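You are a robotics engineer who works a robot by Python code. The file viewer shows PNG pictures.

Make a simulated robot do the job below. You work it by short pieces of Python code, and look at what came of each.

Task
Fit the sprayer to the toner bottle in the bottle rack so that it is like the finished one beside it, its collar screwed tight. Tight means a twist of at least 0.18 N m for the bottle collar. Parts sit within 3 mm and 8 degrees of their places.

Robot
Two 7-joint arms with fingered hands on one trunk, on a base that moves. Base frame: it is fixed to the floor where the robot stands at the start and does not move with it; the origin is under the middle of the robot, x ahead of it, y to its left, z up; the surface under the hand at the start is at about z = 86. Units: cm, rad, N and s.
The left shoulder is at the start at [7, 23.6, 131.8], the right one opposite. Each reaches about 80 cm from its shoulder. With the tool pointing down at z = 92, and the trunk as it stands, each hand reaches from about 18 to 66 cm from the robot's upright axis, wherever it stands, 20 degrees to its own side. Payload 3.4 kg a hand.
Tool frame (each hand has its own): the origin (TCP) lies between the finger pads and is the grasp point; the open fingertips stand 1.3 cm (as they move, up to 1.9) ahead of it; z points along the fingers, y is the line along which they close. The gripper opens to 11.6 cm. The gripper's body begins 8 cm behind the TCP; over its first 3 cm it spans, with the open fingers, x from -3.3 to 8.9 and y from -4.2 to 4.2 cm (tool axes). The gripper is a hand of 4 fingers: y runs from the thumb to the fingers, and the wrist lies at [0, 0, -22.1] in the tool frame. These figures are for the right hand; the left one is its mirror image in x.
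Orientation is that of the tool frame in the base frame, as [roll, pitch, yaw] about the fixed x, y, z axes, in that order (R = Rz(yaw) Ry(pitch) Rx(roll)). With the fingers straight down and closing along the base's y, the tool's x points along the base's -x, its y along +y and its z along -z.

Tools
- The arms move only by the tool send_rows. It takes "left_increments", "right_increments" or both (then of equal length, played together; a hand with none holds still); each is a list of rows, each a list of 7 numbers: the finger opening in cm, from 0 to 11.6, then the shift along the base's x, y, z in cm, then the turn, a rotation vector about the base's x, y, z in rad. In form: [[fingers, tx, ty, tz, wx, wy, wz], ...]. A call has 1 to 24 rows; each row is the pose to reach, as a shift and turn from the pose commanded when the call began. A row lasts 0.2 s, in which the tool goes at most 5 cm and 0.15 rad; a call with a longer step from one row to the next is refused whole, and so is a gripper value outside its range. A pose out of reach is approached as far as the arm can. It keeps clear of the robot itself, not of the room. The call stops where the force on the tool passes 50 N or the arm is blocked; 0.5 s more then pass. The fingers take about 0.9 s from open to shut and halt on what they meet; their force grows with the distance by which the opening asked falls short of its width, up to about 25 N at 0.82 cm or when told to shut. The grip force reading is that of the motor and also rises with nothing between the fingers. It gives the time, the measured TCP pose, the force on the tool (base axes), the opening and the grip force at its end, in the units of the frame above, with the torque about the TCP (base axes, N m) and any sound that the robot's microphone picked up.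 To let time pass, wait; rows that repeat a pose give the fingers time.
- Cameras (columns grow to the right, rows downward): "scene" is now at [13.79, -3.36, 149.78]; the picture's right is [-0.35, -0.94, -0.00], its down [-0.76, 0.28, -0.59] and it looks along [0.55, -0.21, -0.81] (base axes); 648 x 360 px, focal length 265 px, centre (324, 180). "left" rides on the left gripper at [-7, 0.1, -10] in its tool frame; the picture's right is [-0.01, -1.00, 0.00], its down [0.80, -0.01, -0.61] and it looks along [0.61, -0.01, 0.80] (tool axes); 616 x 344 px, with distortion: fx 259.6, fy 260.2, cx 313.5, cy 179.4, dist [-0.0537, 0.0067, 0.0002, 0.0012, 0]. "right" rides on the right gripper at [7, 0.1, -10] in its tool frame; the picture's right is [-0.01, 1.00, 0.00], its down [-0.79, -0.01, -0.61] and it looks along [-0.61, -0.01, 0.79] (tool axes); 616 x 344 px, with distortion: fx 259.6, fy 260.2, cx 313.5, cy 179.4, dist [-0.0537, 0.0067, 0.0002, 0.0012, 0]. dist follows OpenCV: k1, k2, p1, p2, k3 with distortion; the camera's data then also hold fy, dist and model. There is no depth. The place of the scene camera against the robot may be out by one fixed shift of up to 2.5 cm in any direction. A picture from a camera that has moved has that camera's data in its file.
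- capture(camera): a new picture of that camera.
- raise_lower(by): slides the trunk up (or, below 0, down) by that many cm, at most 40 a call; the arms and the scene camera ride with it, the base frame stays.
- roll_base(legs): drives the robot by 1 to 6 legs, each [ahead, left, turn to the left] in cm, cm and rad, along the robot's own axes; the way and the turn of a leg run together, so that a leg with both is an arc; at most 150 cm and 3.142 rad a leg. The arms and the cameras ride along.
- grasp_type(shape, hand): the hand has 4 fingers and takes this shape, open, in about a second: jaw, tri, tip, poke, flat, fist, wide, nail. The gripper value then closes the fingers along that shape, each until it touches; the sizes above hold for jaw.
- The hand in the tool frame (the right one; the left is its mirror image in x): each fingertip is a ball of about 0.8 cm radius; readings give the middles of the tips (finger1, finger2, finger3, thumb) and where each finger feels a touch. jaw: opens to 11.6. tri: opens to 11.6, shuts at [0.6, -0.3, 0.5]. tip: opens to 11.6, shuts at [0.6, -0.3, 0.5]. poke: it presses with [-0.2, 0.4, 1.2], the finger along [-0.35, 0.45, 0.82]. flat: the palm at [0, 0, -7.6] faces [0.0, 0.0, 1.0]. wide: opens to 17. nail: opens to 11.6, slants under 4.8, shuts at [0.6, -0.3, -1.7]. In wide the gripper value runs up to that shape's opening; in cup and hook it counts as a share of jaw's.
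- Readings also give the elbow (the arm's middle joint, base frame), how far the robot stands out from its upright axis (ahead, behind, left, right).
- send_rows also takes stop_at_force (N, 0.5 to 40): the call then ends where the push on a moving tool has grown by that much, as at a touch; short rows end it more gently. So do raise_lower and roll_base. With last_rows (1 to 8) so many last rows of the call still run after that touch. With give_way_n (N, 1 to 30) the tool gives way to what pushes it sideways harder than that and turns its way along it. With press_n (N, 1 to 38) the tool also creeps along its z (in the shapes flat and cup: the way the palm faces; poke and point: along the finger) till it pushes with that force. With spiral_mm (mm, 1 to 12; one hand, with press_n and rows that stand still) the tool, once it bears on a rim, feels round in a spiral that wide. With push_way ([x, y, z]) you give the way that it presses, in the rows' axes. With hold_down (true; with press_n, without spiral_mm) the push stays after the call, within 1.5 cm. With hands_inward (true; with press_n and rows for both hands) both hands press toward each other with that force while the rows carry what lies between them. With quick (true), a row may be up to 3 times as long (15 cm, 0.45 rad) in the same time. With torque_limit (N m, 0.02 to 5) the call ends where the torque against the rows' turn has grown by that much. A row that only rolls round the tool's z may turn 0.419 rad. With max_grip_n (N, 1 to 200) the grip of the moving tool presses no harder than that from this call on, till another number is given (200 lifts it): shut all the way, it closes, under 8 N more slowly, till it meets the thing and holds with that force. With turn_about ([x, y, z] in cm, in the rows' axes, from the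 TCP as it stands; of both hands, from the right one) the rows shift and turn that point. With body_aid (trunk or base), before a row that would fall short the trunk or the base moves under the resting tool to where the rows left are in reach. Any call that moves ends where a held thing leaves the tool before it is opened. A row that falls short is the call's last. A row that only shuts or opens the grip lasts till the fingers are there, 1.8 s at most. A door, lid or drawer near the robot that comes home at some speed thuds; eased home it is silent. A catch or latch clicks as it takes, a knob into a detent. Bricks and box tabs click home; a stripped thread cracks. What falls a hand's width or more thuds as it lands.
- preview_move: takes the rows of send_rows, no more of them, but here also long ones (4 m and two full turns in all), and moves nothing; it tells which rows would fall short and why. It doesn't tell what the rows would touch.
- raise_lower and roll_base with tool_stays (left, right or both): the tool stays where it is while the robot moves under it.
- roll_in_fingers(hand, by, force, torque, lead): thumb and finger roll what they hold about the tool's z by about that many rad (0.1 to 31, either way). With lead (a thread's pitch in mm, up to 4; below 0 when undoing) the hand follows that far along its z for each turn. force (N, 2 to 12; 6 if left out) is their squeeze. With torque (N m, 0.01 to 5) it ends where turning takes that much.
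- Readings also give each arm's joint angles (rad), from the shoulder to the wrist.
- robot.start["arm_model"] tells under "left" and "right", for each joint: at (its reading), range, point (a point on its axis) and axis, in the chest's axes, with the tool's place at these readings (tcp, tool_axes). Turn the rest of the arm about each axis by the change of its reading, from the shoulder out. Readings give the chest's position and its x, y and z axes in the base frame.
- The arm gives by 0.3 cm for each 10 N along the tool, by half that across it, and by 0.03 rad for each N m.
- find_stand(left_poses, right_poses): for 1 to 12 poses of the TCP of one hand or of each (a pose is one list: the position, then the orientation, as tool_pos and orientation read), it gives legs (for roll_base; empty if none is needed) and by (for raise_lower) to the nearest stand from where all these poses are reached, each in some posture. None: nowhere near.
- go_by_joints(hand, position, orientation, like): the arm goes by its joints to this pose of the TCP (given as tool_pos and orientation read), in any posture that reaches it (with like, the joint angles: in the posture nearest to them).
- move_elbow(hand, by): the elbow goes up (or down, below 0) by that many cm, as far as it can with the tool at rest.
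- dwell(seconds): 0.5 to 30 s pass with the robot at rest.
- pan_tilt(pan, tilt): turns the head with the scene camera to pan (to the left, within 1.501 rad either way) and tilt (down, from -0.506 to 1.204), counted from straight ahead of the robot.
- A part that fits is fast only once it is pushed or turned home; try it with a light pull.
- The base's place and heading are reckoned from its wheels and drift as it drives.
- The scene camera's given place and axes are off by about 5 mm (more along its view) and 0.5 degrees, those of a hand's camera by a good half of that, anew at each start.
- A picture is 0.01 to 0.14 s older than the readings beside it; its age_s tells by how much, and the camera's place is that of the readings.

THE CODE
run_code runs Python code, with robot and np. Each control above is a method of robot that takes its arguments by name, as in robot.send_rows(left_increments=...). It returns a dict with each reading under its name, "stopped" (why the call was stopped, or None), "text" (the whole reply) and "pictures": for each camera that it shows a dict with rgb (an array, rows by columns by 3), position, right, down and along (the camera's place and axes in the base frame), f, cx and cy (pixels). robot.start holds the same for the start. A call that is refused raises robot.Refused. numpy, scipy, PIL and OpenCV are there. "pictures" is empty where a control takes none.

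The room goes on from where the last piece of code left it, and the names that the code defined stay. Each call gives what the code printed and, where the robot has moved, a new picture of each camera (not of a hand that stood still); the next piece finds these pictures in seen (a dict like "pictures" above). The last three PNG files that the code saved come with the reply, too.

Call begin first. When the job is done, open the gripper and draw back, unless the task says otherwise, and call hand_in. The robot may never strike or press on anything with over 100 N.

Request:
begin()

```text
The code runs in /workdir/runs/start0.
clock: 0.0
left_tool_pos: [41.16, -1.22, 119.07]
left_orientation: [3.14, -0.002, -3.141]
left_wrist_force: [-0.4, -0.2, -0.4]
left_wrist_torque: [-0.01, 0.0, -0.05]
left_opening: 11.58
left_finger_force: 0.1
left_shape: jaw
left_fingertips: [[-1.83, 6.54, 0.56], [1.96, 6.58, 0.49], [1.85, -6.68, 0.5], [-1.92, -6.63, 0.61]]
left_joint angles: [1.681, 0.267, -1.4, 1.677, -1.443, 1.758, -0.14]
left_elbow: [34.09, 27.93, 135.27]
right_tool_pos: [31.24, -35.88, 120.57]
right_orientation: [-3.141, -0.003, 3.141]
right_wrist_force: [-0.4, -0.3, 1.1]
right_wrist_torque: [0.02, -0.02, 0.01]
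right_opening: 11.61
right_finger_force: 0.0
right_shape: jaw
right_fingertips: [[1.96, 6.6, 0.51], [-1.97, 6.69, 0.46], [-1.89, -6.59, 0.48], [1.9, -6.68, 0.44]]
right_joint angles: [0.649, 1.944, -0.361, 2.3, -1.14, 1.602, 2.124]
right_elbow: [3.72, -49.44, 140.53]
trunk travel left (down, up): [-82.5, 11.5]
robot x, y, heading: [0.64, 0.06, 0.001]
stands out: [50.7, 26.3, 33.8, 57.1]
chest position: [0.3, -0.21, 131.88]
chest axes: [[1.0, 0.0, -0.0021], [0.0, 1.0, 0.0014], [0.0021, -0.0014, 1.0]]
head pan, tilt: [-0.356, 0.937]
at 0 s; pictures: scene, right, left
```

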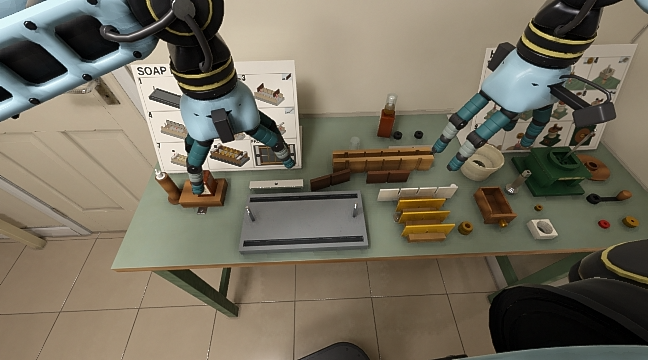

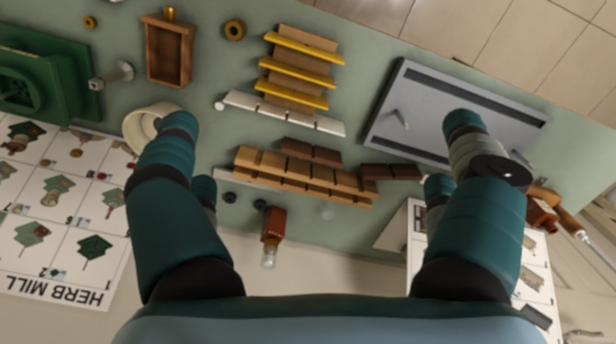

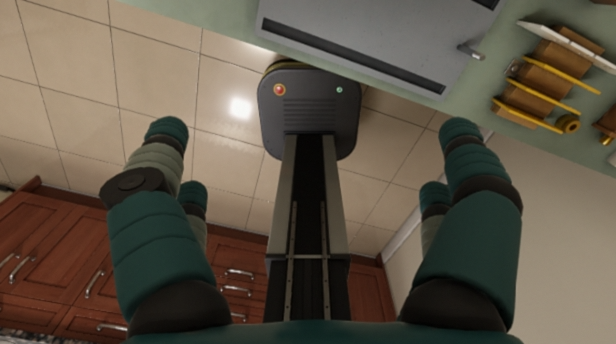

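```python
from PIL import Image
import cv2, json
def save(img, name, scale=2, crop=None):
    a = img['rgb'] if isinstance(img, dict) else img
    im = Image.fromarray(np.asarray(a).astype(np.uint8))
    if crop: im = im.crop(crop)
    im = im.resize((int(im.width*scale), int(im.height*scale)), Image.LANCZOS)
    im.save(name)
print(robot.start.keys())
P = robot.start['pictures']
for k,v in P.items():
    print(k, {a:(b if a!='rgb' else b.shape) for a,b in v.items()})
print(robot.start['arm_model'])
save(P['scene'],'a.png',2.5)
save(P['scene'],'b.png',6,(120,130,280,240))
```

```text
dict_keys(['stopped', 'text', 'clock', 'left_tool_pos', 'left_orientation', 'left_wrist_force', 'left_wrist_torque', 'left_opening', 'left_finger_force', 'left_shape', 'left_fingertips', 'left_joint angles', 'left_elbow', 'right_tool_pos', 'right_orientation', 'right_wrist_force', 'right_wrist_torque', 'right_opening', 'right_finger_force', 'right_shape', 'right_fingertips', 'right_joint angles', 'right_elbow', 'trunk travel left (down, up)', 'robot x, y, heading', 'stands out', 'chest position', 'chest axes', 'head pan, tilt', 'pictures', 'arm_model'])
scene {'position': array([ 13.79,  -3.36, 149.78]), 'right': array([-3.486e-01, -9.373e-01, -6.000e-04]), 'down': array([-0.7562,  0.2816, -0.5906]), 'along': array([ 0.5537, -0.2055, -0.807 ]), 'f': 264.8, 'cx': 324.0, 'cy': 180.0, 'age_s': 0.107, 'rgb': (360, 648, 3)}
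right {'position': array([ 24.07, -35.81, 130.45]), 'right': array([0.0103, 1.    , 0.0016]), 'down': array([ 0.7952, -0.0091,  0.6063]), 'along': array([ 0.6063, -0.0049, -0.7952]), 'f': 259.6, 'cx': 313.5, 'cy': 179.4, 'fy': 260.2, 'dist': array([-0.0537,  0.0067,  0.0002,  0.0012,  0.    ]), 'model': 'radial', 'age_s': 0.1, 'rgb': (344, 616, 3)}
left {'position': array([ 48.05,  -0.91, 128.97]), 'right': array([ 1.03e-02, -1.00e+00, -1.00e-04]), 'down': array([-0.7943, -0.0082,  0.6074]), 'along': array([-0.6074, -0.0062, -0.7943]), 'f': 259.6, 'cx': 313.5, 'cy': 179.4, 'fy': 260.2, 'dist': array([-0.0537,  0.0067,  0.0002,  0.0012,  0.    ]), 'model': 'radial', 'age_s': 0.114, 'rgb': (344, 616, 3)}
{'left': {'at': [1.6811, 0.26756, -1.3994, 1.67726, -1.44269, 1.75702, -0.14015], 'range': [[-1.15192, 2.96706], [-0.40143, 2.56563], [-2.56563, 2.56563], [0.03491, 2.51327], [-2.86234, 2.86234], [-2.00713, 2.00713], [-3.00197, 3.00197]], 'point': [[6.73, 17.1, 0.0], [6.73, 23.79, -0.01], [14.59, 25.96, 0.87], [33.63, 28.3, 3.51], [37.76, 19.32, 5.7], [40.58, -0.76, 9.57], [40.59, -0.77, 4.07]], 'axis': [[0.0, -1.0, 0.0014], [-0.1121, 0.0014, 0.9937], [-0.9583, -0.2646, -0.1077], [0.1552, -0.1658, -0.9739], [-0.1366, 0.9727, -0.1874], [0.9902, 0.1396, 0.0029], [-0.0032, 0.0018, 1.0]], 'slides': [False, False, False, False, False, False, False], 'tcp': [40.65, -0.8, -12.58], 'tool_axes': [[-1.0, 0.0, -0.0032], [0.0, 1.0, -0.0018], [0.0032, -0.0018, -1.0]]}, 'right': {'at': [0.64856, 1.9436, -0.36093, 2.30052, -1.13935, 1.60221, 2.12389], 'range': [[-1.15192, 2.96706], [-0.40143, 2.56563], [-2.56563, 2.56563], [0.03491, 2.51327], [-2.86234, 2.86234], [-2.00713, 2.00713], [-3.00197, 3.00197]], 'point': [[6.73, -16.74, 0.05], [6.73, -23.43, 0.05], [4.92, -31.07, 2.44], [3.4, -49.26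, 8.89], [12.99, -46.39, 10.42], [30.54, -35.56, 11.11], [30.56, -35.57, 5.61]], 'axis': [[0.0, -1.0, 0.0014], [-0.7957, -0.0008, -0.6056], [-0.2206, -0.9309, 0.2911], [-0.2467, 0.3421, 0.9067], [0.8505, 0.525, 0.0334], [-0.5252, 0.851, -0.0028], [0.0031, -0.0014, -1.0]], 'slides': [False, False, False, False, False, False, False], 'tcp': [30.61, -35.59, -11.03], 'tool_axes': [[-1.0, 0.0002, -0.0031], [0.0002, 1.0, -0.0014], [0.0031, -0.0014, -1.0]]}}
at 0 s; pictures: a.png, b.png
```

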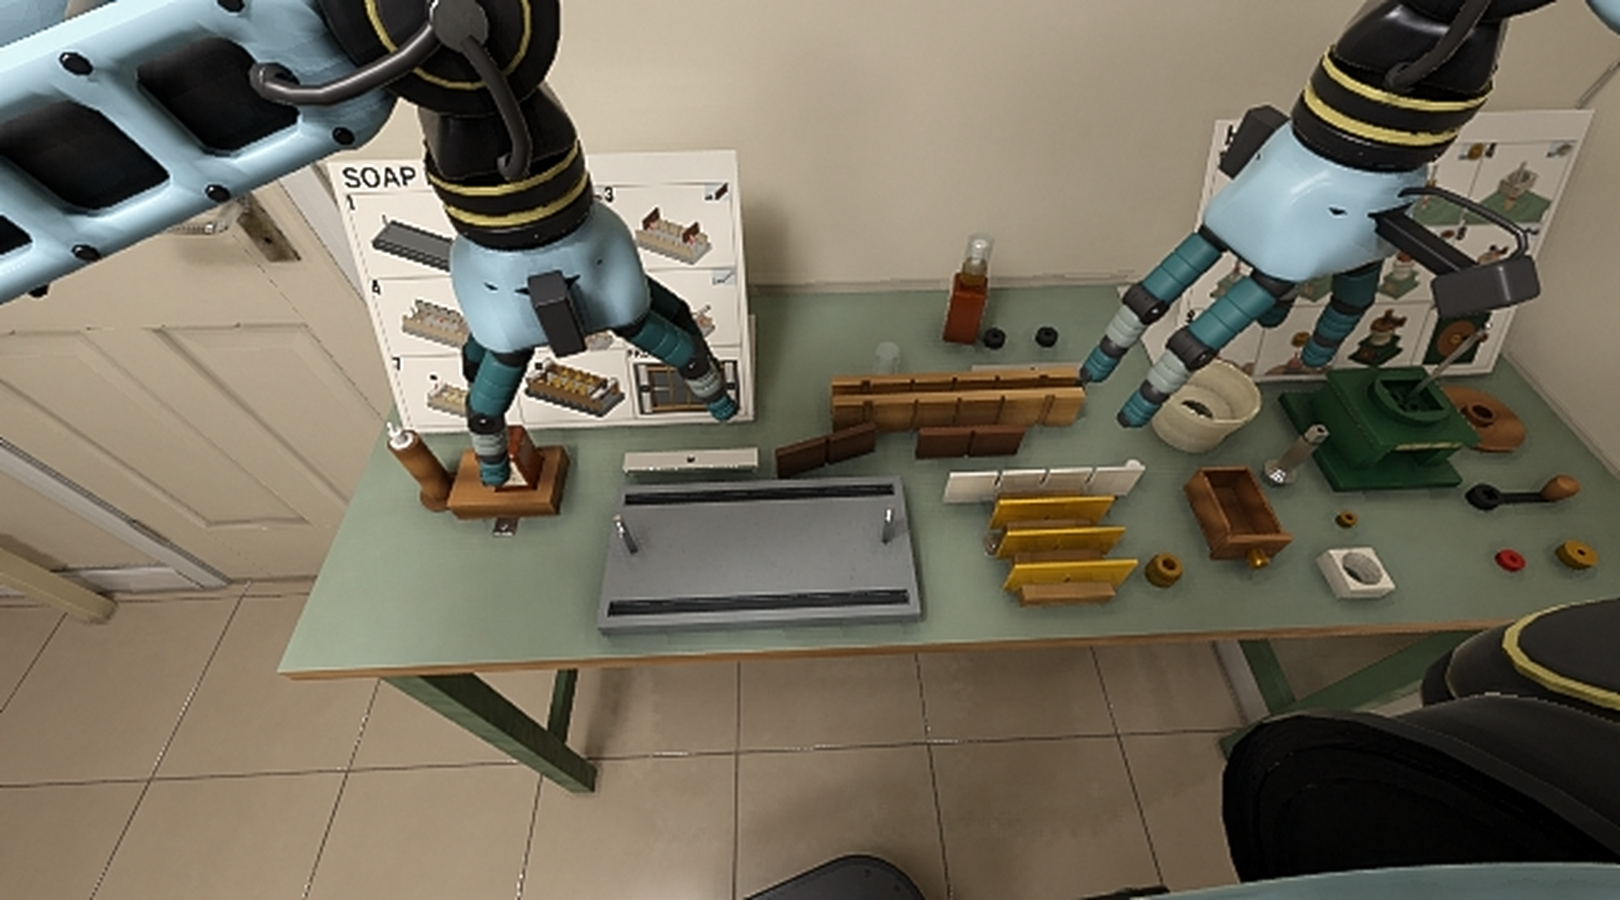

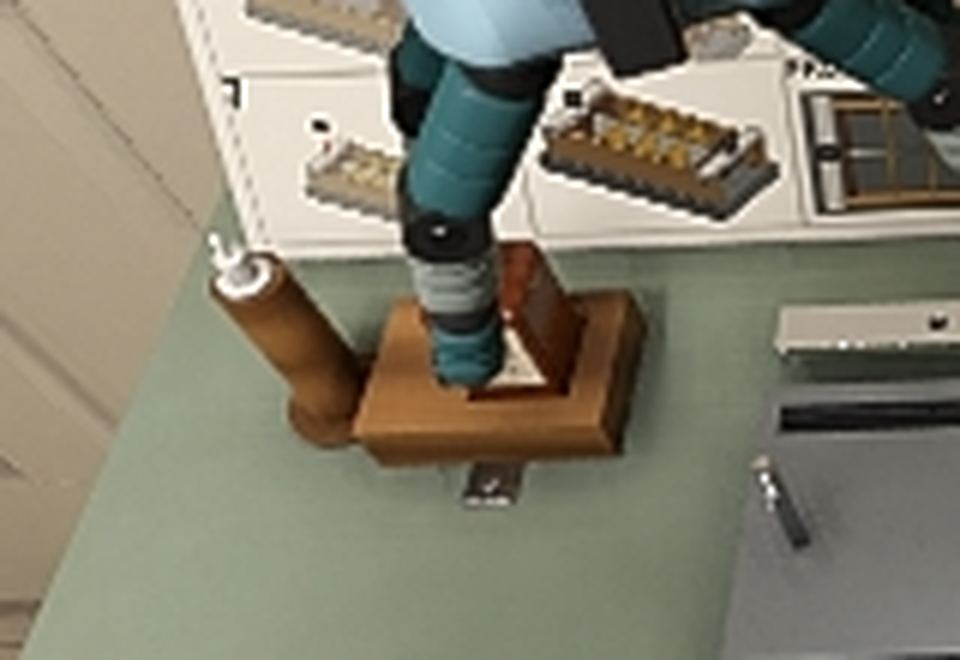

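```python
from scipy.spatial.transform import Rotation as Rot
def ray(c,u,v):
    if 'dist' in c:
        K=np.array([[c['f'],0,c['cx']],[0,c['fy'],c['cy']],[0,0,1.]])
        x,y=cv2.undistortPoints(np.array([[[u,v]]],float),K,np.array(c['dist'],float))[0,0]
    else:
        x=(u-c['cx'])/c['f']; y=(v-c['cy'])/c['f']
    d=np.array(c['along'])+x*np.array(c['right'])+y*np.array(c['down'])
    return np.array(c['position'],float), d/np.linalg.norm(d)
def onz(c,u,v,z):
    p,d=ray(c,u,v); return p+d*(z-p[2])/d[2]
def proj(c,X):
    X=np.array(X,float)-np.array(c['position'])
    x=X@c['right']/(X@c['along']); y=X@c['down']/(X@c['along'])
    if 'dist' in c:
        k1,k2,p1,p2,k3=c['dist']; r2=x*x+y*y; s=1+k1*r2+k2*r2*r2+k3*r2**3
        x,y=x*s+2*p1*x*y+p2*(r2+2*x*x), y*s+p1*(r2+2*y*y)+2*p2*x*y
        return np.array([c['cx']+c['f']*x,c['cy']+c['fy']*y])
    return np.array([c['cx']+c['f']*x,c['cy']+c['f']*y])
def tri(obs):
    A=np.zeros((3,3));b=np.zeros(3);rs=[]
    for c,u,v in obs:
        p,d=ray(c,u,v);M=np.eye(3)-np.outer(d,d);A+=M;b+=M@p;rs.append((p,d))
    X=np.linalg.solve(A,b)
    return X,[round(float(np.linalg.norm(np.cross(X-p,d))),2) for p,d in rs]
np.set_printoptions(precision=2,suppress=True)
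S0=P['scene']
for n,(u,v) in dict(edgeL=(112,269),edgeR=(600,252),rackFL=(183,207),rackFR=(223,205),stand=(175,199),fin=(384,136),cap=(354,148),backedge=(320,116),back2=(440,114),poster=(160,172),poster2=(300,168)).items():
    print(n,onz(S0,u,v,86))
save(S0,'a.png',8,(330,85,440,165))
save(P['right'],'b.png',6,(210,170,360,290))
save(P['right'],'c.png',6,(490,160,616,280))
```

```text
edgeL [50.51 37.23 86.  ]
edgeR [ 12.78 -76.21  86.  ]
rackFL [62.51 20.35 86.  ]
rackFR [59.29  9.85 86.  ]
stand [66.04 22.34 86.  ]
fin [ 67.8  -45.16  86.  ]
cap [ 66.29 -33.33  86.  ]
backedge [ 85.01 -28.27  86.  ]
back2 [ 70.75 -69.67  86.  ]
poster [77.87 26.27 86.  ]
poster2 [ 64.44 -14.26  86.  ]
at 0 s; pictures: a.png, b.png, c.png
```

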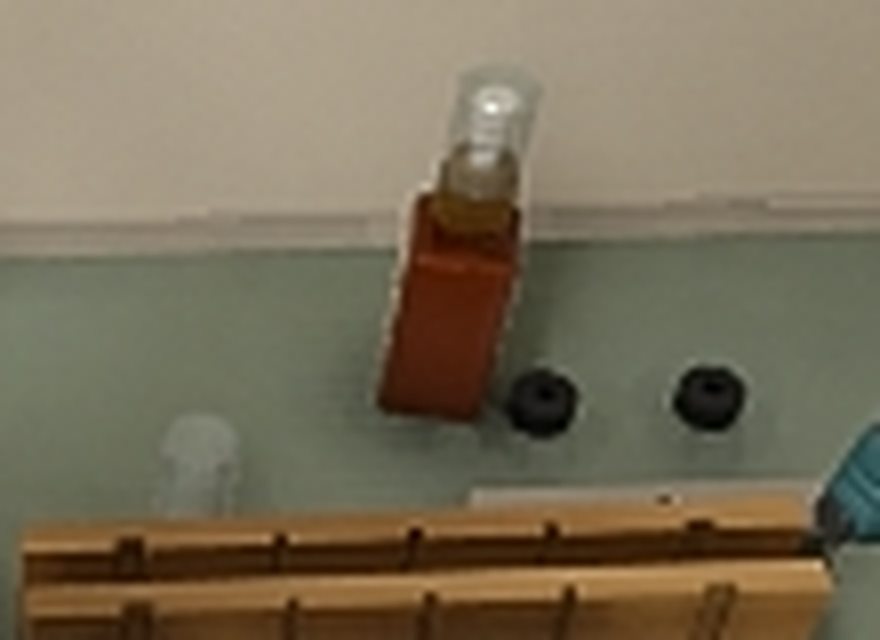

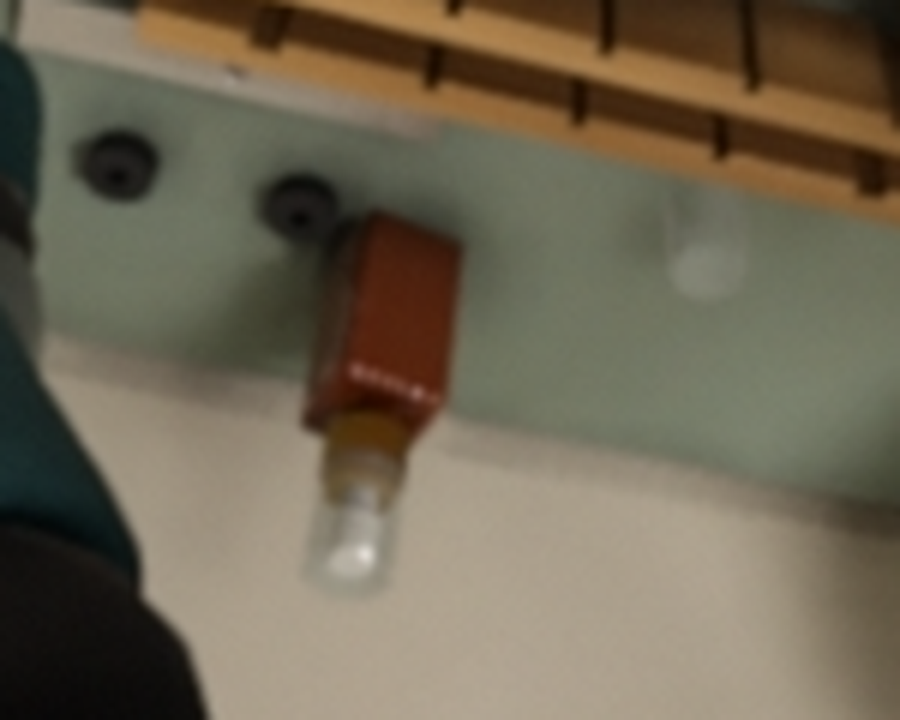

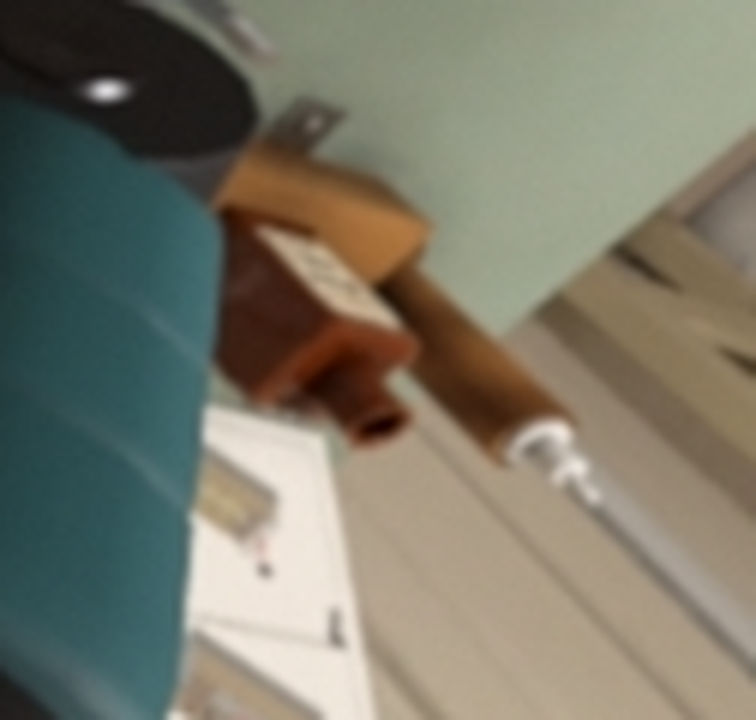

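```python
for n,(u,v) in dict(gold=(465,229),white=(454,187),smallgold=(538,208),red=(604,224),gold2=(631,222),glass=(396,218),knob=(503,224)).items():
    print(n,onz(S0,u,v,86.5))
save(S0,'a.png',6,(365,160,525,260))
save(S0,'b.png',6,(490,140,648,250))
save(P['left'],'c.png',6,(470,10,616,160))
print(robot.start['text'])
```

```text
gold [ 29.54 -48.41  86.5 ]
white [ 41.67 -53.98  86.5 ]
smallgold [ 27.76 -71.24  86.5 ]
red [ 17.94 -83.69  86.5 ]
gold2 [ 15.87 -90.94  86.5 ]
glass [ 38.65 -33.15  86.5 ]
knob [ 27.24 -58.73  86.5 ]
clock: 0.0
left_tool_pos: [41.16, -1.22, 119.07]
left_orientation: [3.14, -0.002, -3.141]
left_wrist_force: [-0.4, -0.2, -0.4]
left_wrist_torque: [-0.01, 0.0, -0.05]
left_opening: 11.58
left_finger_force: 0.1
left_shape: jaw
left_fingertips: [[-1.83, 6.54, 0.56], [1.96, 6.58, 0.49], [1.85, -6.68, 0.5], [-1.92, -6.63, 0.61]]
left_joint angles: [1.681, 0.267, -1.4, 1.677, -1.443, 1.758, -0.14]
left_elbow: [34.09, 27.93, 135.27]
right_tool_pos: [31.24, -35.88, 120.57]
right_orientation: [-3.141, -0.003, 3.141]
right_wrist_force: [-0.4, -0.3, 1.1]
right_wrist_torque: [0.02, -0.02, 0.01]
right_opening: 11.61
right_finger_force: 0.0
right_shape: jaw
right_fingertips: [[1.96, 6.6, 0.51], [-1.97, 6.69, 0.46], [-1.89, -6.59, 0.48], [1.9, -6.68, 0.44]]
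right_joint angles: [0.649, 1.944, -0.361, 2.3, -1.14, 1.602, 2.124]
right_elbow: [3.72, -49.44, 140.53]
trunk travel left (down, up): [-82.5, 11.5]
robot x, y, heading: [0.64, 0.06, 0.001]
stands out: [50.7, 26.3, 33.8, 57.1]
chest position: [0.3, -0.21, 131.88]
chest axes: [[1.0, 0.0, -0.0021], [0.0, 1.0, 0.0014], [0.0021, -0.0014, 1.0]]
head pan, tilt: [-0.356, 0.937]
at 0 s; pictures: a.png, b.png, c.png
```

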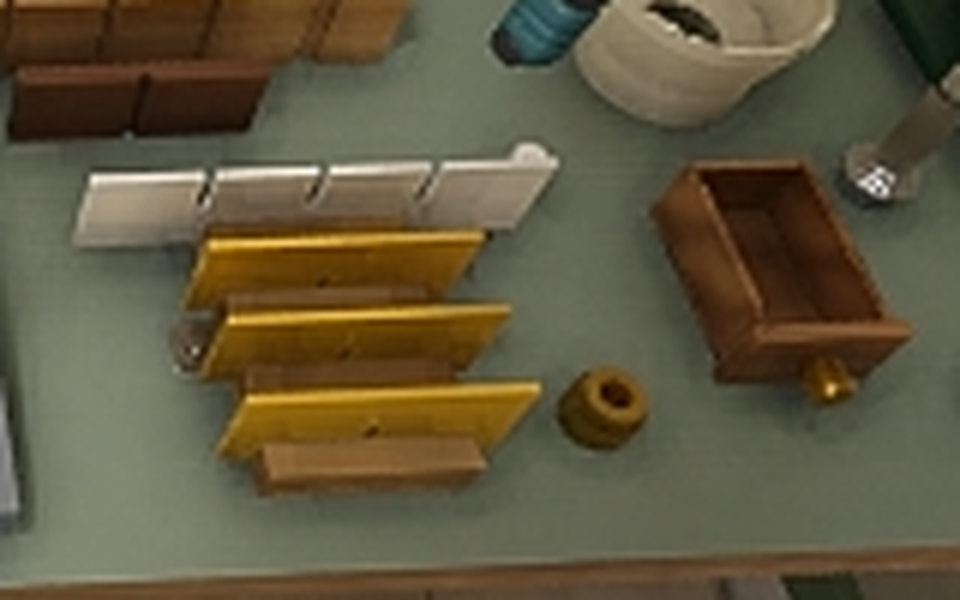

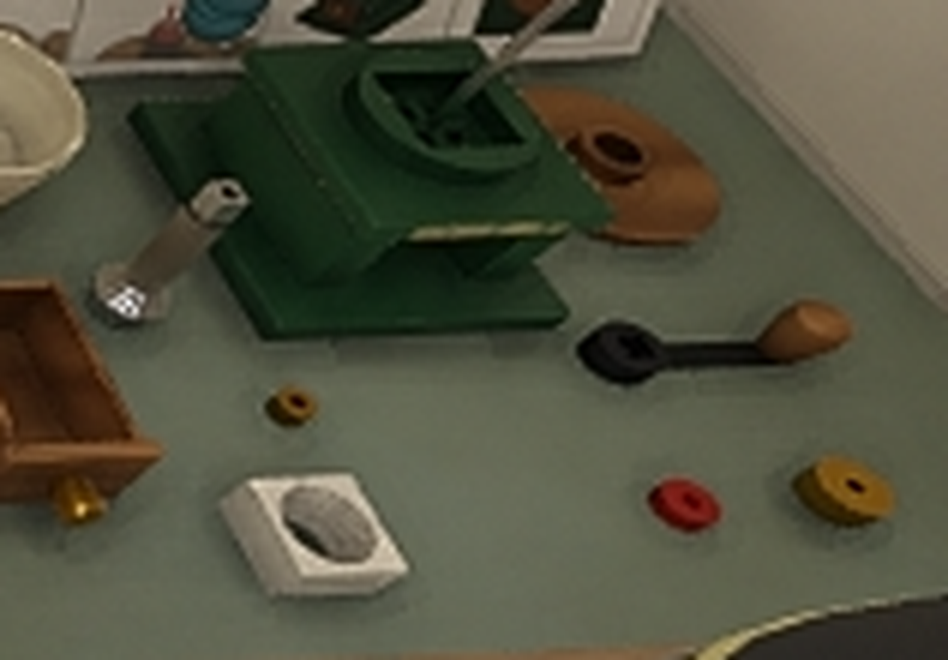

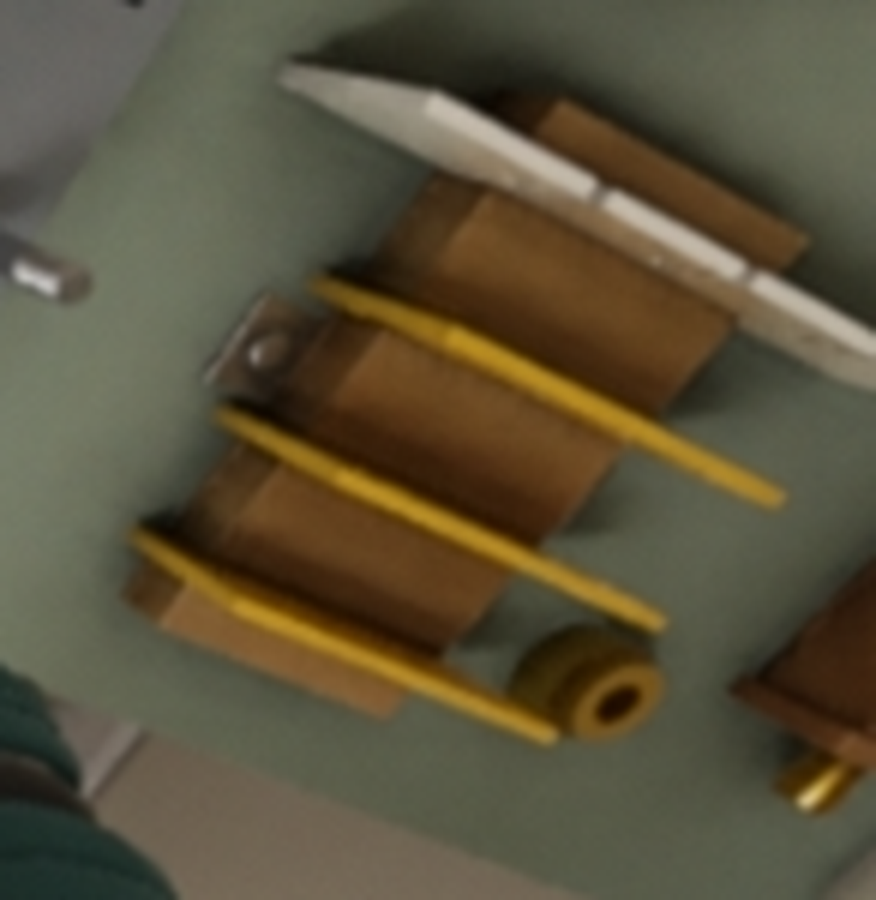

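```python
import time
last = robot.start
def upd(r):
    global last
    last = r
    return r
def Rof(o): return Rot.from_euler('xyz',o).as_matrix()
def eul(R): return Rot.from_matrix(R).as_euler('xyz')
def pose(h,r=None):
    r=r or last
    return np.array(r[h+'_tool_pos'],float), Rof(r[h+'_orientation'])
def brief(r,h):
    print(h,'pos',r[h+'_tool_pos'],'ori',r[h+'_orientation'],'F',r[h+'_wrist_force'],'T',r[h+'_wrist_torque'],'open',r[h+'_opening'],'gf',r[h+'_finger_force'],'| stopped:',r['stopped'])
grip={'left':11.6,'right':11.6}
def rows_to(h,p=None,R=None,g=None,step=3.0,astep=0.12,hold=0,nmin=1):
    p0,R0=pose(h)
    d=np.zeros(3) if p is None else np.array(p,float)-p0
    w=np.zeros(3) if R is None else Rot.from_matrix(R@R0.T).as_rotvec()
    n=int(max(nmin,np.ceil(np.linalg.norm(d)/step),np.ceil(np.linalg.norm(w)/astep)))
    g=grip[h] if g is None else g
    rows=[[g,*(d*(i+1)/n),*(w*(i+1)/n)] for i in range(n)]
    rows+= [rows[-1]]*hold
    return [[float(x) for x in r] for r in rows]
def move(h,p=None,R=None,g=None,step=3.0,astep=0.12,hold=0,verbose=True,**kw):
    if g is not None: grip[h]=g
    for _ in range(6):
        rows=rows_to(h,p,R,g,step,astep,hold)
        r=upd(robot.send_rows(**{h+'_increments':rows[:24]},**kw))
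        if len(rows)<=24 or r['stopped']: break
    if verbose: brief(r,h)
    return r
def prev(h,p=None,R=None):
    rows=rows_to(h,p,R,None,8,0.3)
    r=robot.preview_move(**{h+'_increments':rows[:24]})
    print(r['text'])
def Rz(a): return Rot.from_rotvec([0,0,a]).as_matrix()
def Ry(a): return Rot.from_rotvec([0,a,0]).as_matrix()
def Rx(a): return Rot.from_rotvec([a,0,0]).as_matrix()
DOWN=np.diag([-1.,1,-1])
def cap(c):
    r=robot.capture(camera=c); return r['pictures'][c]
print(tri([(S0,391.9,94.4),(P['right'],268.3,266.7)]))
print(tri([(S0,330+543/8,85+395/8),(P['right'],210+300/6,170+215/6)]))
r=upd(robot.roll_base(legs=[[0,0,-0.321]]))
print(r['text'])
```

```text
(array([ 69.27, -45.44, 100.69]), [0.69, 0.69])
(array([ 64.8 , -48.42,  87.62]), [0.54, 0.54])
clock: 1.6
left_tool_pos: [38.84, -14.16, 119.11]
left_orientation: [3.14, -0.003, 2.815]
left_wrist_force: [1.0, -0.8, 0.1]
left_wrist_torque: [0.0, -0.05, 0.0]
left_opening: 11.58
left_finger_force: 0.0
left_shape: jaw
left_fingertips: [[-1.83, 6.54, 0.56], [1.96, 6.58, 0.49], [1.85, -6.68, 0.5], [-1.92, -6.63, 0.61]]
left_joint angles: [1.681, 0.267, -1.4, 1.674, -1.442, 1.759, -0.143]
left_elbow: [41.17, 16.02, 135.4]
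right_tool_pos: [18.06, -43.81, 120.64]
right_orientation: [3.14, -0.003, 2.815]
right_wrist_force: [1.0, 0.1, -0.4]
right_wrist_torque: [0.0, -0.01, 0.01]
right_opening: 11.61
right_finger_force: 0.0
right_shape: jaw
right_fingertips: [[1.96, 6.6, 0.51], [-1.97, 6.69, 0.46], [-1.89, -6.59, 0.48], [1.9, -6.68, 0.44]]
right_joint angles: [0.646, 1.941, -0.356, 2.3, -1.138, 1.604, 2.126]
right_elbow: [-12.57, -48.06, 140.87]
trunk travel left (down, up): [-82.5, 11.5]
robot x, y, heading: [0.13, 0.14, -0.329]
stands out: [50.8, 26.3, 33.9, 57.0]
chest position: [0.3, -0.24, 131.88]
chest axes: [[0.9472, -0.3207, -0.0024], [0.3207, 0.9472, 0.0008], [0.002, -0.0016, 1.0]]
head pan, tilt: [-0.356, 0.937]
at 2 s; pictures: scene, right, left
```

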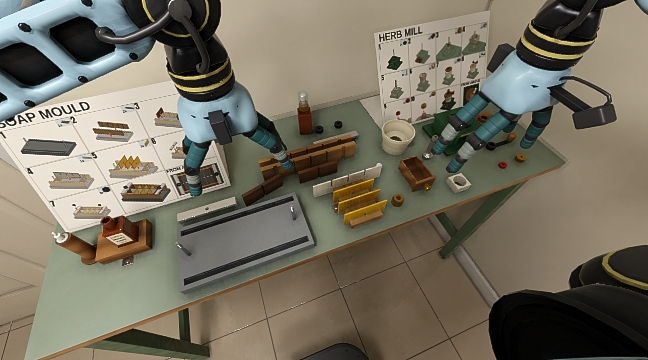

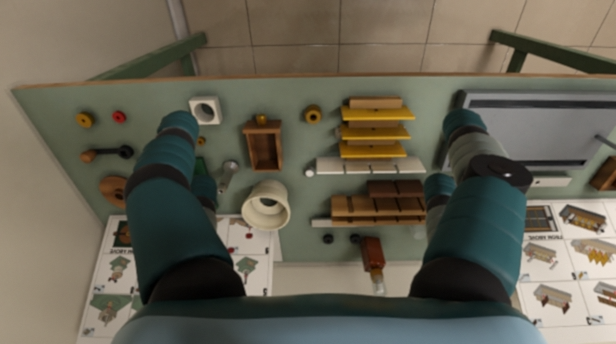

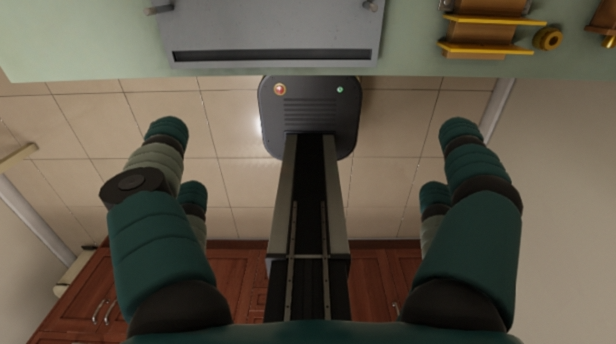

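```python
H=-0.325
RB=Rz(H)
def B(u,v,z): return RB@np.array([u,v,z],float)
def Bi(p): return RB.T@np.array(p,float)
print(Bi(pose('left')[0]),Bi(pose('right')[0]))
# left hand: swing to the left and turn so that its camera looks ahead
RL0=RB@np.diag([1.,-1,-1])
RR0=RB@DOWN
r=move('left',B(34,28,121))
print(r['left_joint angles'])
for a in (np.pi/2,-np.pi/2):
    prev('left',None,Rz(a)@pose('left')[1])
```

```text
[ 41.33  -1.02 119.11] [ 31.1  -35.75 120.64]
left pos [40.79, 15.83, 121.07] ori [3.14, -0.002, 2.815] F [-0.5, 0.0, 0.1] T [0.05, -0.04, 0.02] open 11.58 gf 0.1 | stopped: None
[1.712, 1.384, -1.285, 2.286, -1.262, 1.871, -0.616]
every row is in reach
left fingertips at the last pose, as now bent (base frame): [[35.3, 19.7, 120.5], [34.0, 16.1, 120.5], [46.5, 11.8, 120.5], [47.8, 15.4, 120.5]]
every row is in reach
left fingertips at the last pose, as now bent (base frame): [[46.5, 11.8, 120.5], [47.8, 15.4, 120.5], [35.3, 19.7, 120.5], [34.0, 16.1, 120.5]]
at 5 s; pictures: scene, left
```

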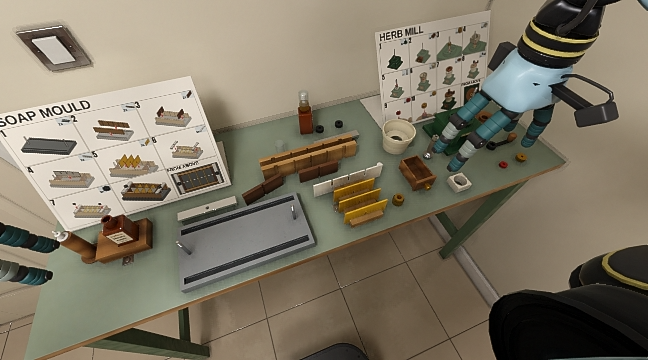

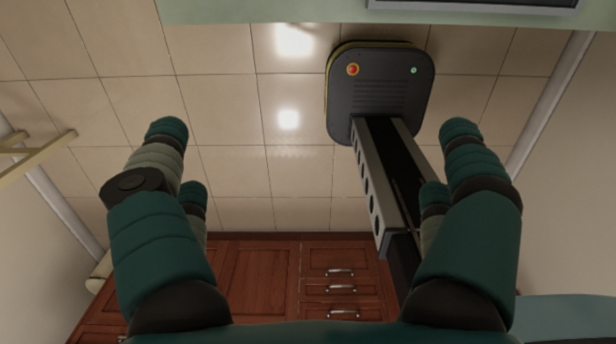

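```python
r=move('left',B(34,28,121),Rz(np.pi/2)@pose('left')[1],astep=0.14)
r=move('left',B(34,28,121),RL0,astep=0.14)
print(r['left_joint angles'])
r=upd(robot.roll_base(legs=[[10,0,0]]))
print(r['robot x, y, heading'],r['stopped'])
r=upd(robot.pan_tilt(pan=0.0,tilt=0.85))
S1=r['pictures']['scene']
save(S1,'a.png',2.5)
```

```text
left pos [41.21, 15.6, 120.86] ori [3.139, -0.001, -1.9] F [0.3, 0.3, -0.3] T [-0.01, 0.03, 0.01] open 11.58 gf 0.1 | stopped: None
left pos [41.17, 15.63, 121.08] ori [-3.14, 0.002, -0.32] F [0.0, -0.1, -0.3] T [0.0, -0.01, 0.02] open 11.58 gf 0.1 | stopped: None
[1.799, 1.377, -1.389, 2.276, -1.267, 1.848, 2.524]
[9.58, -3.21, -0.33] None
Traceback (most recent call last):
  File "code6", line 8, in <module>
    S1=r['pictures']['scene']
       ~~~~~~~~~~~~~^^^^^^^^^
KeyError: 'scene'
at 15 s; pictures: scene, right, left
```

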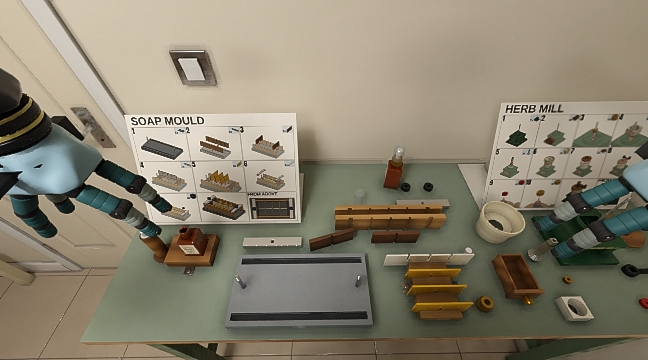

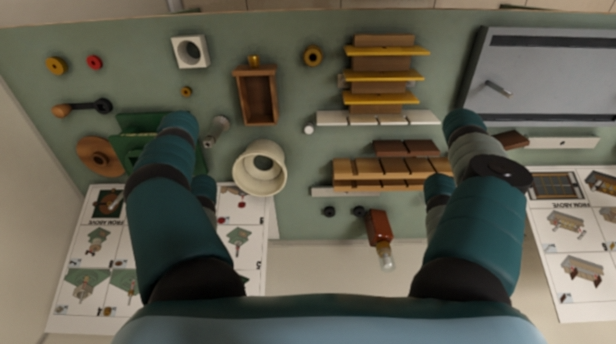

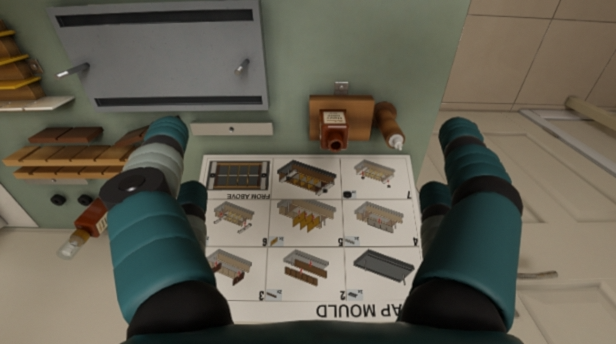

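```python
S1=seen['scene']; R1=seen['right']; L1=seen['left']
def RRp(th,yaw=0): return RB@Rz(yaw)@Ry(-th)@DOWN
def RLp(th,yaw=0): return RB@Rz(yaw)@Ry(-th)@np.diag([1.,-1,-1])
def flip(c): return np.asarray(c['rgb'])[::-1,::-1]
prev('right',B(70,-21.2,105),RRp(0.5))
r=move('right',B(62,-21.2,112),RRp(0.4))
R2=cap('right')
r=move('right',B(71,-21.2,103),RRp(0.5))
R3=cap('right')
save(flip(R2),'a.png',2.5); save(flip(R3),'b.png',2.5)
```

```text
every row is in reach
right fingertips at the last pose, as now bent (base frame): [[60.2, -35.7, 103.7], [63.4, -36.7, 105.5], [59.1, -49.2, 105.5], [56.0, -48.2, 103.7]]
right pos [51.96, -39.75, 111.96] ori [-3.141, 0.398, 2.816] F [-0.5, 0.7, -0.6] T [0.04, -0.01, -0.01] open 11.61 gf 0.1 | stopped: None
right pos [59.85, -42.58, 103.52] ori [-3.14, 0.494, 2.813] F [0.2, 0.3, -0.3] T [-0.02, -0.01, -0.01] open 11.61 gf 0.1 | stopped: None
at 20 s; pictures: scene, right, a.png, b.png
```

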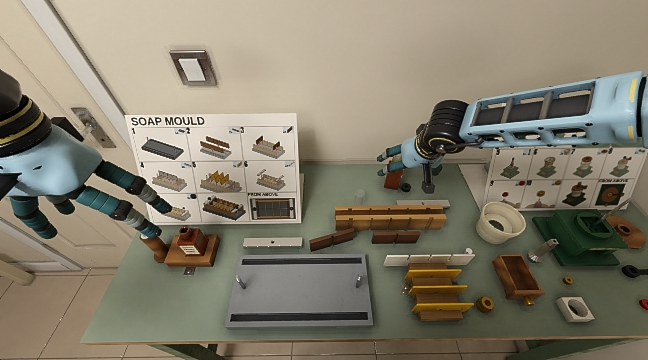

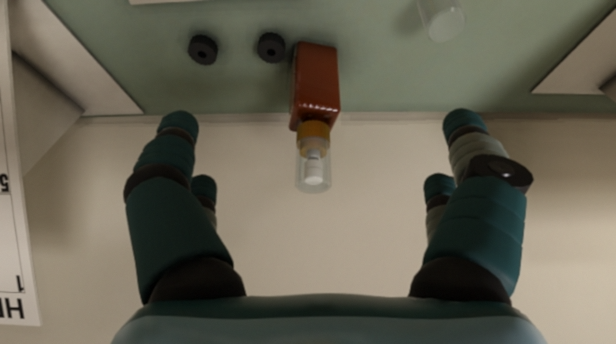

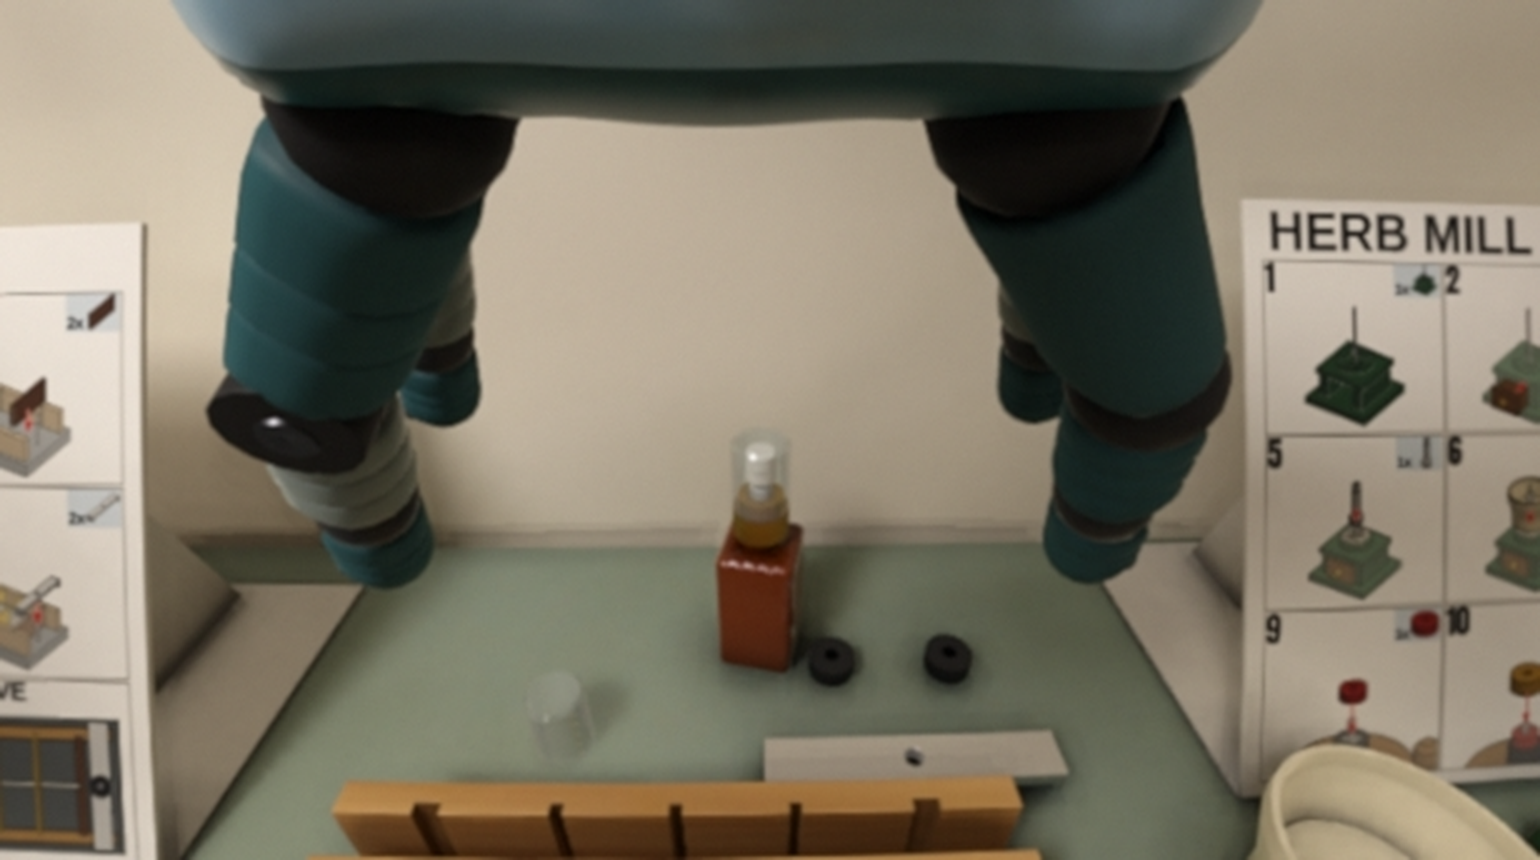

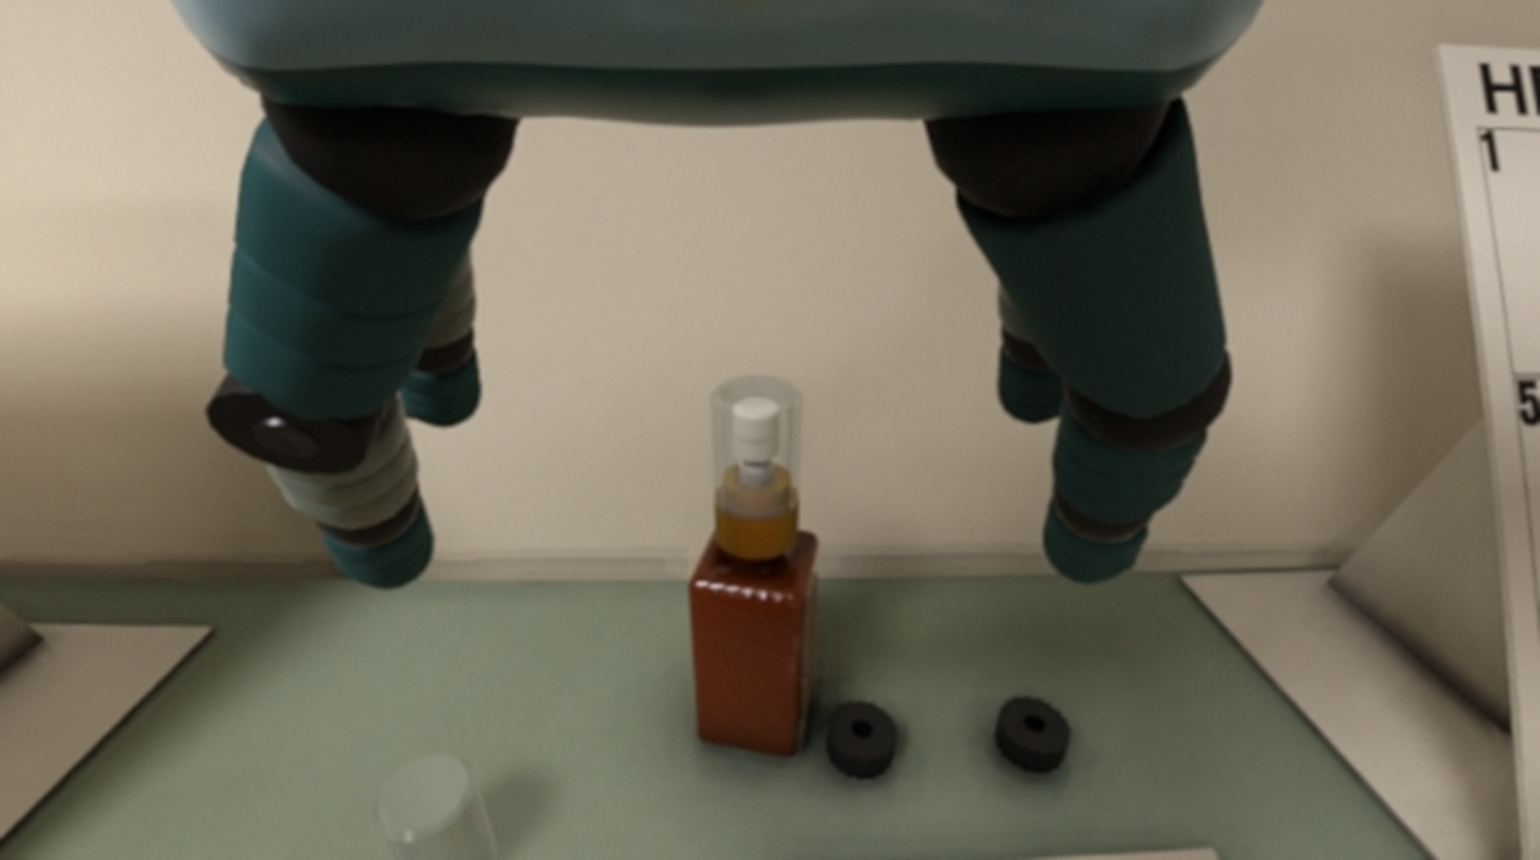

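```python
def zoom(c,name,X=None,uv=None,half=40,scale=10,flipit=None,marks=(),grid=True):
    if uv is None: uv=proj(c,X)
    hw,hh=(half,half) if np.isscalar(half) else half
    u0,v0=int(round(uv[0]-hw)),int(round(uv[1]-hh))
    im=Image.fromarray(np.asarray(c['rgb'])).crop((u0,v0,u0+2*hw,v0+2*hh)).resize((2*hw*scale,2*hh*scale),Image.BICUBIC)
    a=np.array(im)
    def tp(q): return (int(round((q[0]-u0+0.5)*scale)),int(round((q[1]-v0+0.5)*scale)))
    for m in marks:
        m=np.array(m,float)
        if m.ndim==1: cv2.drawMarker(a,tp(proj(c,m)),(255,0,0),cv2.MARKER_CROSS,12,1)
        else:
            for q in m: cv2.circle(a,tp(proj(c,q)),1,(0,255,255),-1)
    if flipit is None: flipit='dist' in c
    if flipit: a=np.ascontiguousarray(a[::-1,::-1])
    if grid:
        Hh,Ww=a.shape[:2]
        for u in range((u0//10+1)*10,u0+2*hw,10):
            x=tp((u,0))[0]; x=Ww-1-x if flipit else x
            cv2.line(a,(x,0),(x,10),(255,255,0),1); cv2.putText(a,str(u),(x-14,24),0,0.45,(255,255,0),1)
        for v in range((v0//10+1)*10,v0+2*hh,10):
            y=tp((0,v))[1]; y=Hh-1-y if flipit else y
            cv2.line(a,(0,y),(10,y),(255,255,0),1); cv2.putText(a,str(v),(12,y+5),0,0.45,(255,255,0),1)
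    Image.fromarray(a).save(name)
    return a
zoom(R3,'a.png',uv=(313,150),half=(40,50),scale=10)
print(Bi(R3['position']),Bi(R2['position']))
print(last['text'])
```

```text
[ 59.36 -21.13 108.95] [ 51.49 -21.01 118.41]
clock: 19.8
left_tool_pos: [50.76, 12.55, 121.05]
left_orientation: [-3.141, 0.002, -0.323]
left_wrist_force: [0.4, 0.8, -0.6]
left_wrist_torque: [-0.01, 0.01, 0.02]
left_opening: 11.58
left_finger_force: 0.1
left_shape: jaw
left_fingertips: [[-1.83, 6.54, 0.56], [1.96, 6.58, 0.49], [1.85, -6.68, 0.5], [-1.92, -6.63, 0.61]]
left_joint angles: [1.799, 1.382, -1.388, 2.283, -1.265, 1.847, 2.525]
left_elbow: [39.53, 39.55, 134.06]
right_tool_pos: [59.85, -42.58, 103.52]
right_orientation: [-3.14, 0.494, 2.813]
right_wrist_force: [0.2, 0.3, -0.3]
right_wrist_torque: [-0.02, -0.01, -0.01]
right_opening: 11.61
right_finger_force: 0.1
right_shape: jaw
right_fingertips: [[1.96, 6.6, 0.51], [-1.97, 6.69, 0.46], [-1.89, -6.59, 0.48], [1.9, -6.68, 0.44]]
right_joint angles: [-1.159, 2.553, 0.717, 1.635, -1.765, 0.684, 2.742]
right_elbow: [25.5, -48.06, 139.37]
right hand out of reach, approached as far as the arm can: row 5 (row 5: joint 1, 2 at its end (1 is at the shoulder); short by 0.8 cm and 0.0 rad)
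right joints allow a turn about the tool's z of: [0.175, -5.76]
trunk travel left (down, up): [-82.5, 11.5]
robot x, y, heading: [9.58, -3.21, -0.33]
stands out: [63.6, 26.3, 56.6, 44.9]
chest position: [9.64, -3.08, 131.99]
chest axes: [[0.9462, -0.3235, -0.0025], [0.3235, 0.9462, -0.0005], [0.0025, -0.0004, 1.0]]
head pan, tilt: [0.0, 0.848]
at 20 s; pictures: a.png
```

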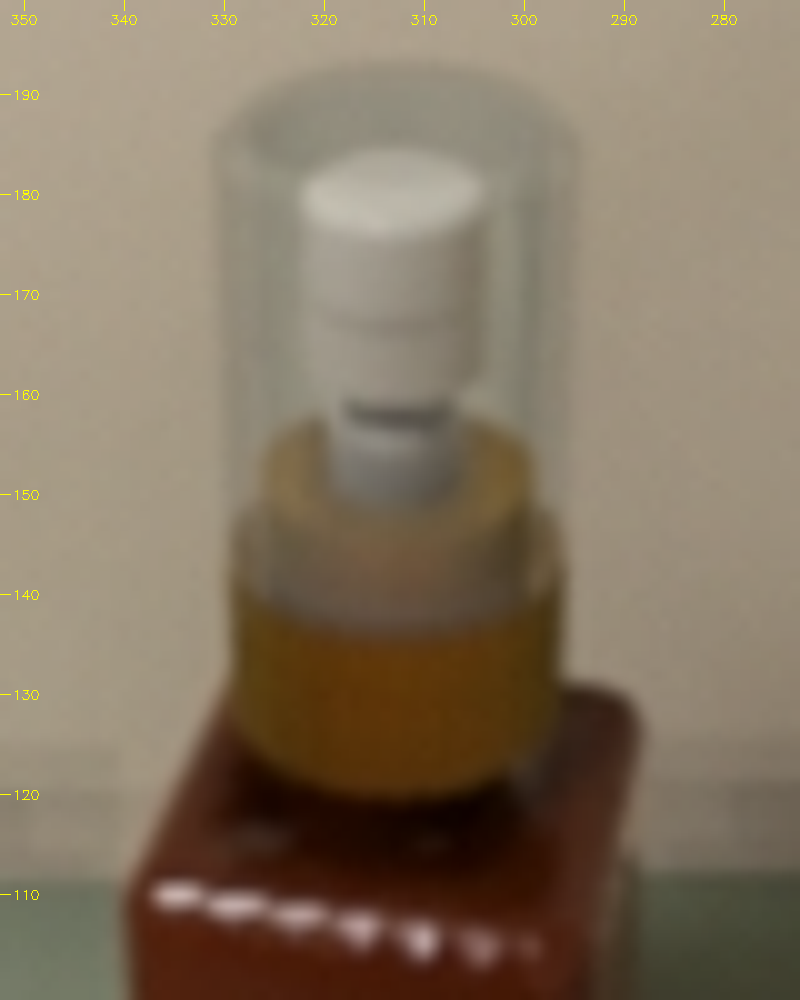

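```python
AM=robot.start['arm_model']
def chest(r=None):
    r=r or last
    return np.array(r['chest position'],float), np.array(r['chest axes'],float).T
def fk_c(h,q,allpts=False):
    m=AM[h]; R=np.eye(3); t=np.zeros(3); pts=[]
    for i in range(7):
        a=np.array(m['axis'][i],float); a/=np.linalg.norm(a); p=np.array(m['point'][i],float)
        pts.append(R@p+t)
        Ri=Rot.from_rotvec(a*(q[i]-m['at'][i])).as_matrix()
        t=t+R@(p-Ri@p); R=R@Ri
    P_=R@np.array(m['tcp'])+t; RT=R@np.array(m['tool_axes']).T
    return (P_,RT,pts) if allpts else (P_,RT)
def fk(h,q,ch=None):
    c,C=ch or chest(); p,R,pts=fk_c(h,q,True); return c+C@p, C@R, [c+C@x for x in pts]
for h in ('left','right'):
    p,R,pts=fk(h,last[h+'_joint angles']); print(p,eul(R),pts[3],last[h+'_tool_pos'],last[h+'_elbow'])
from scipy.optimize import least_squares
def ik(h,p,R,ch=None,q0=None,n=12,seed=0):
    rg=np.array(AM[h]['range']); rs=np.random.RandomState(seed); out=[]
    mid=rg.mean(1); half=(rg[:,1]-rg[:,0])/2
    def f(q,w):
        P_,R_,_=fk(h,q,ch)
        return np.r_[P_-p,20*Rot.from_matrix(R_@R.T).as_rotvec(),w*((q-mid)/half)**3]
    starts=([np.clip(q0,rg[:,0]+1e-3,rg[:,1]-1e-3)] if q0 is not None else [])+[rs.uniform(rg[:,0],rg[:,1]) for _ in range(n)]
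    for s in starts:
        r=least_squares(f,s,bounds=(rg[:,0],rg[:,1]),args=(0.1,),max_nfev=60)
        if np.linalg.norm(r.fun[:6])<0.1 and not any(np.abs(r.x-o).max()<0.15 for o in out): out.append(r.x)
    return out
r=move('right',B(60,-25,112),RRp(0.4))
print(r['right_joint angles'])
```

```text
[ 50.39  12.79 121.16] [ 3.14  0.   -0.32] [ 39.4   39.72 134.19] [50.76, 12.55, 121.05] [39.53, 39.55, 134.06]
[ 59.65 -42.36 103.82] [-3.14  0.5   2.81] [ 25.47 -47.63 139.61] [59.85, -42.58, 103.52] [25.5, -48.06, 139.37]
right pos [48.88, -43.06, 111.92] ori [3.138, 0.406, 2.819] F [-0.2, -0.6, 0.8] T [0.04, -0.02, 0.0] open 11.61 gf 0.0 | stopped: None
[-0.742, 2.208, 0.627, 2.075, -1.63, 0.927, 2.606]
at 22 s; pictures: scene, right
```

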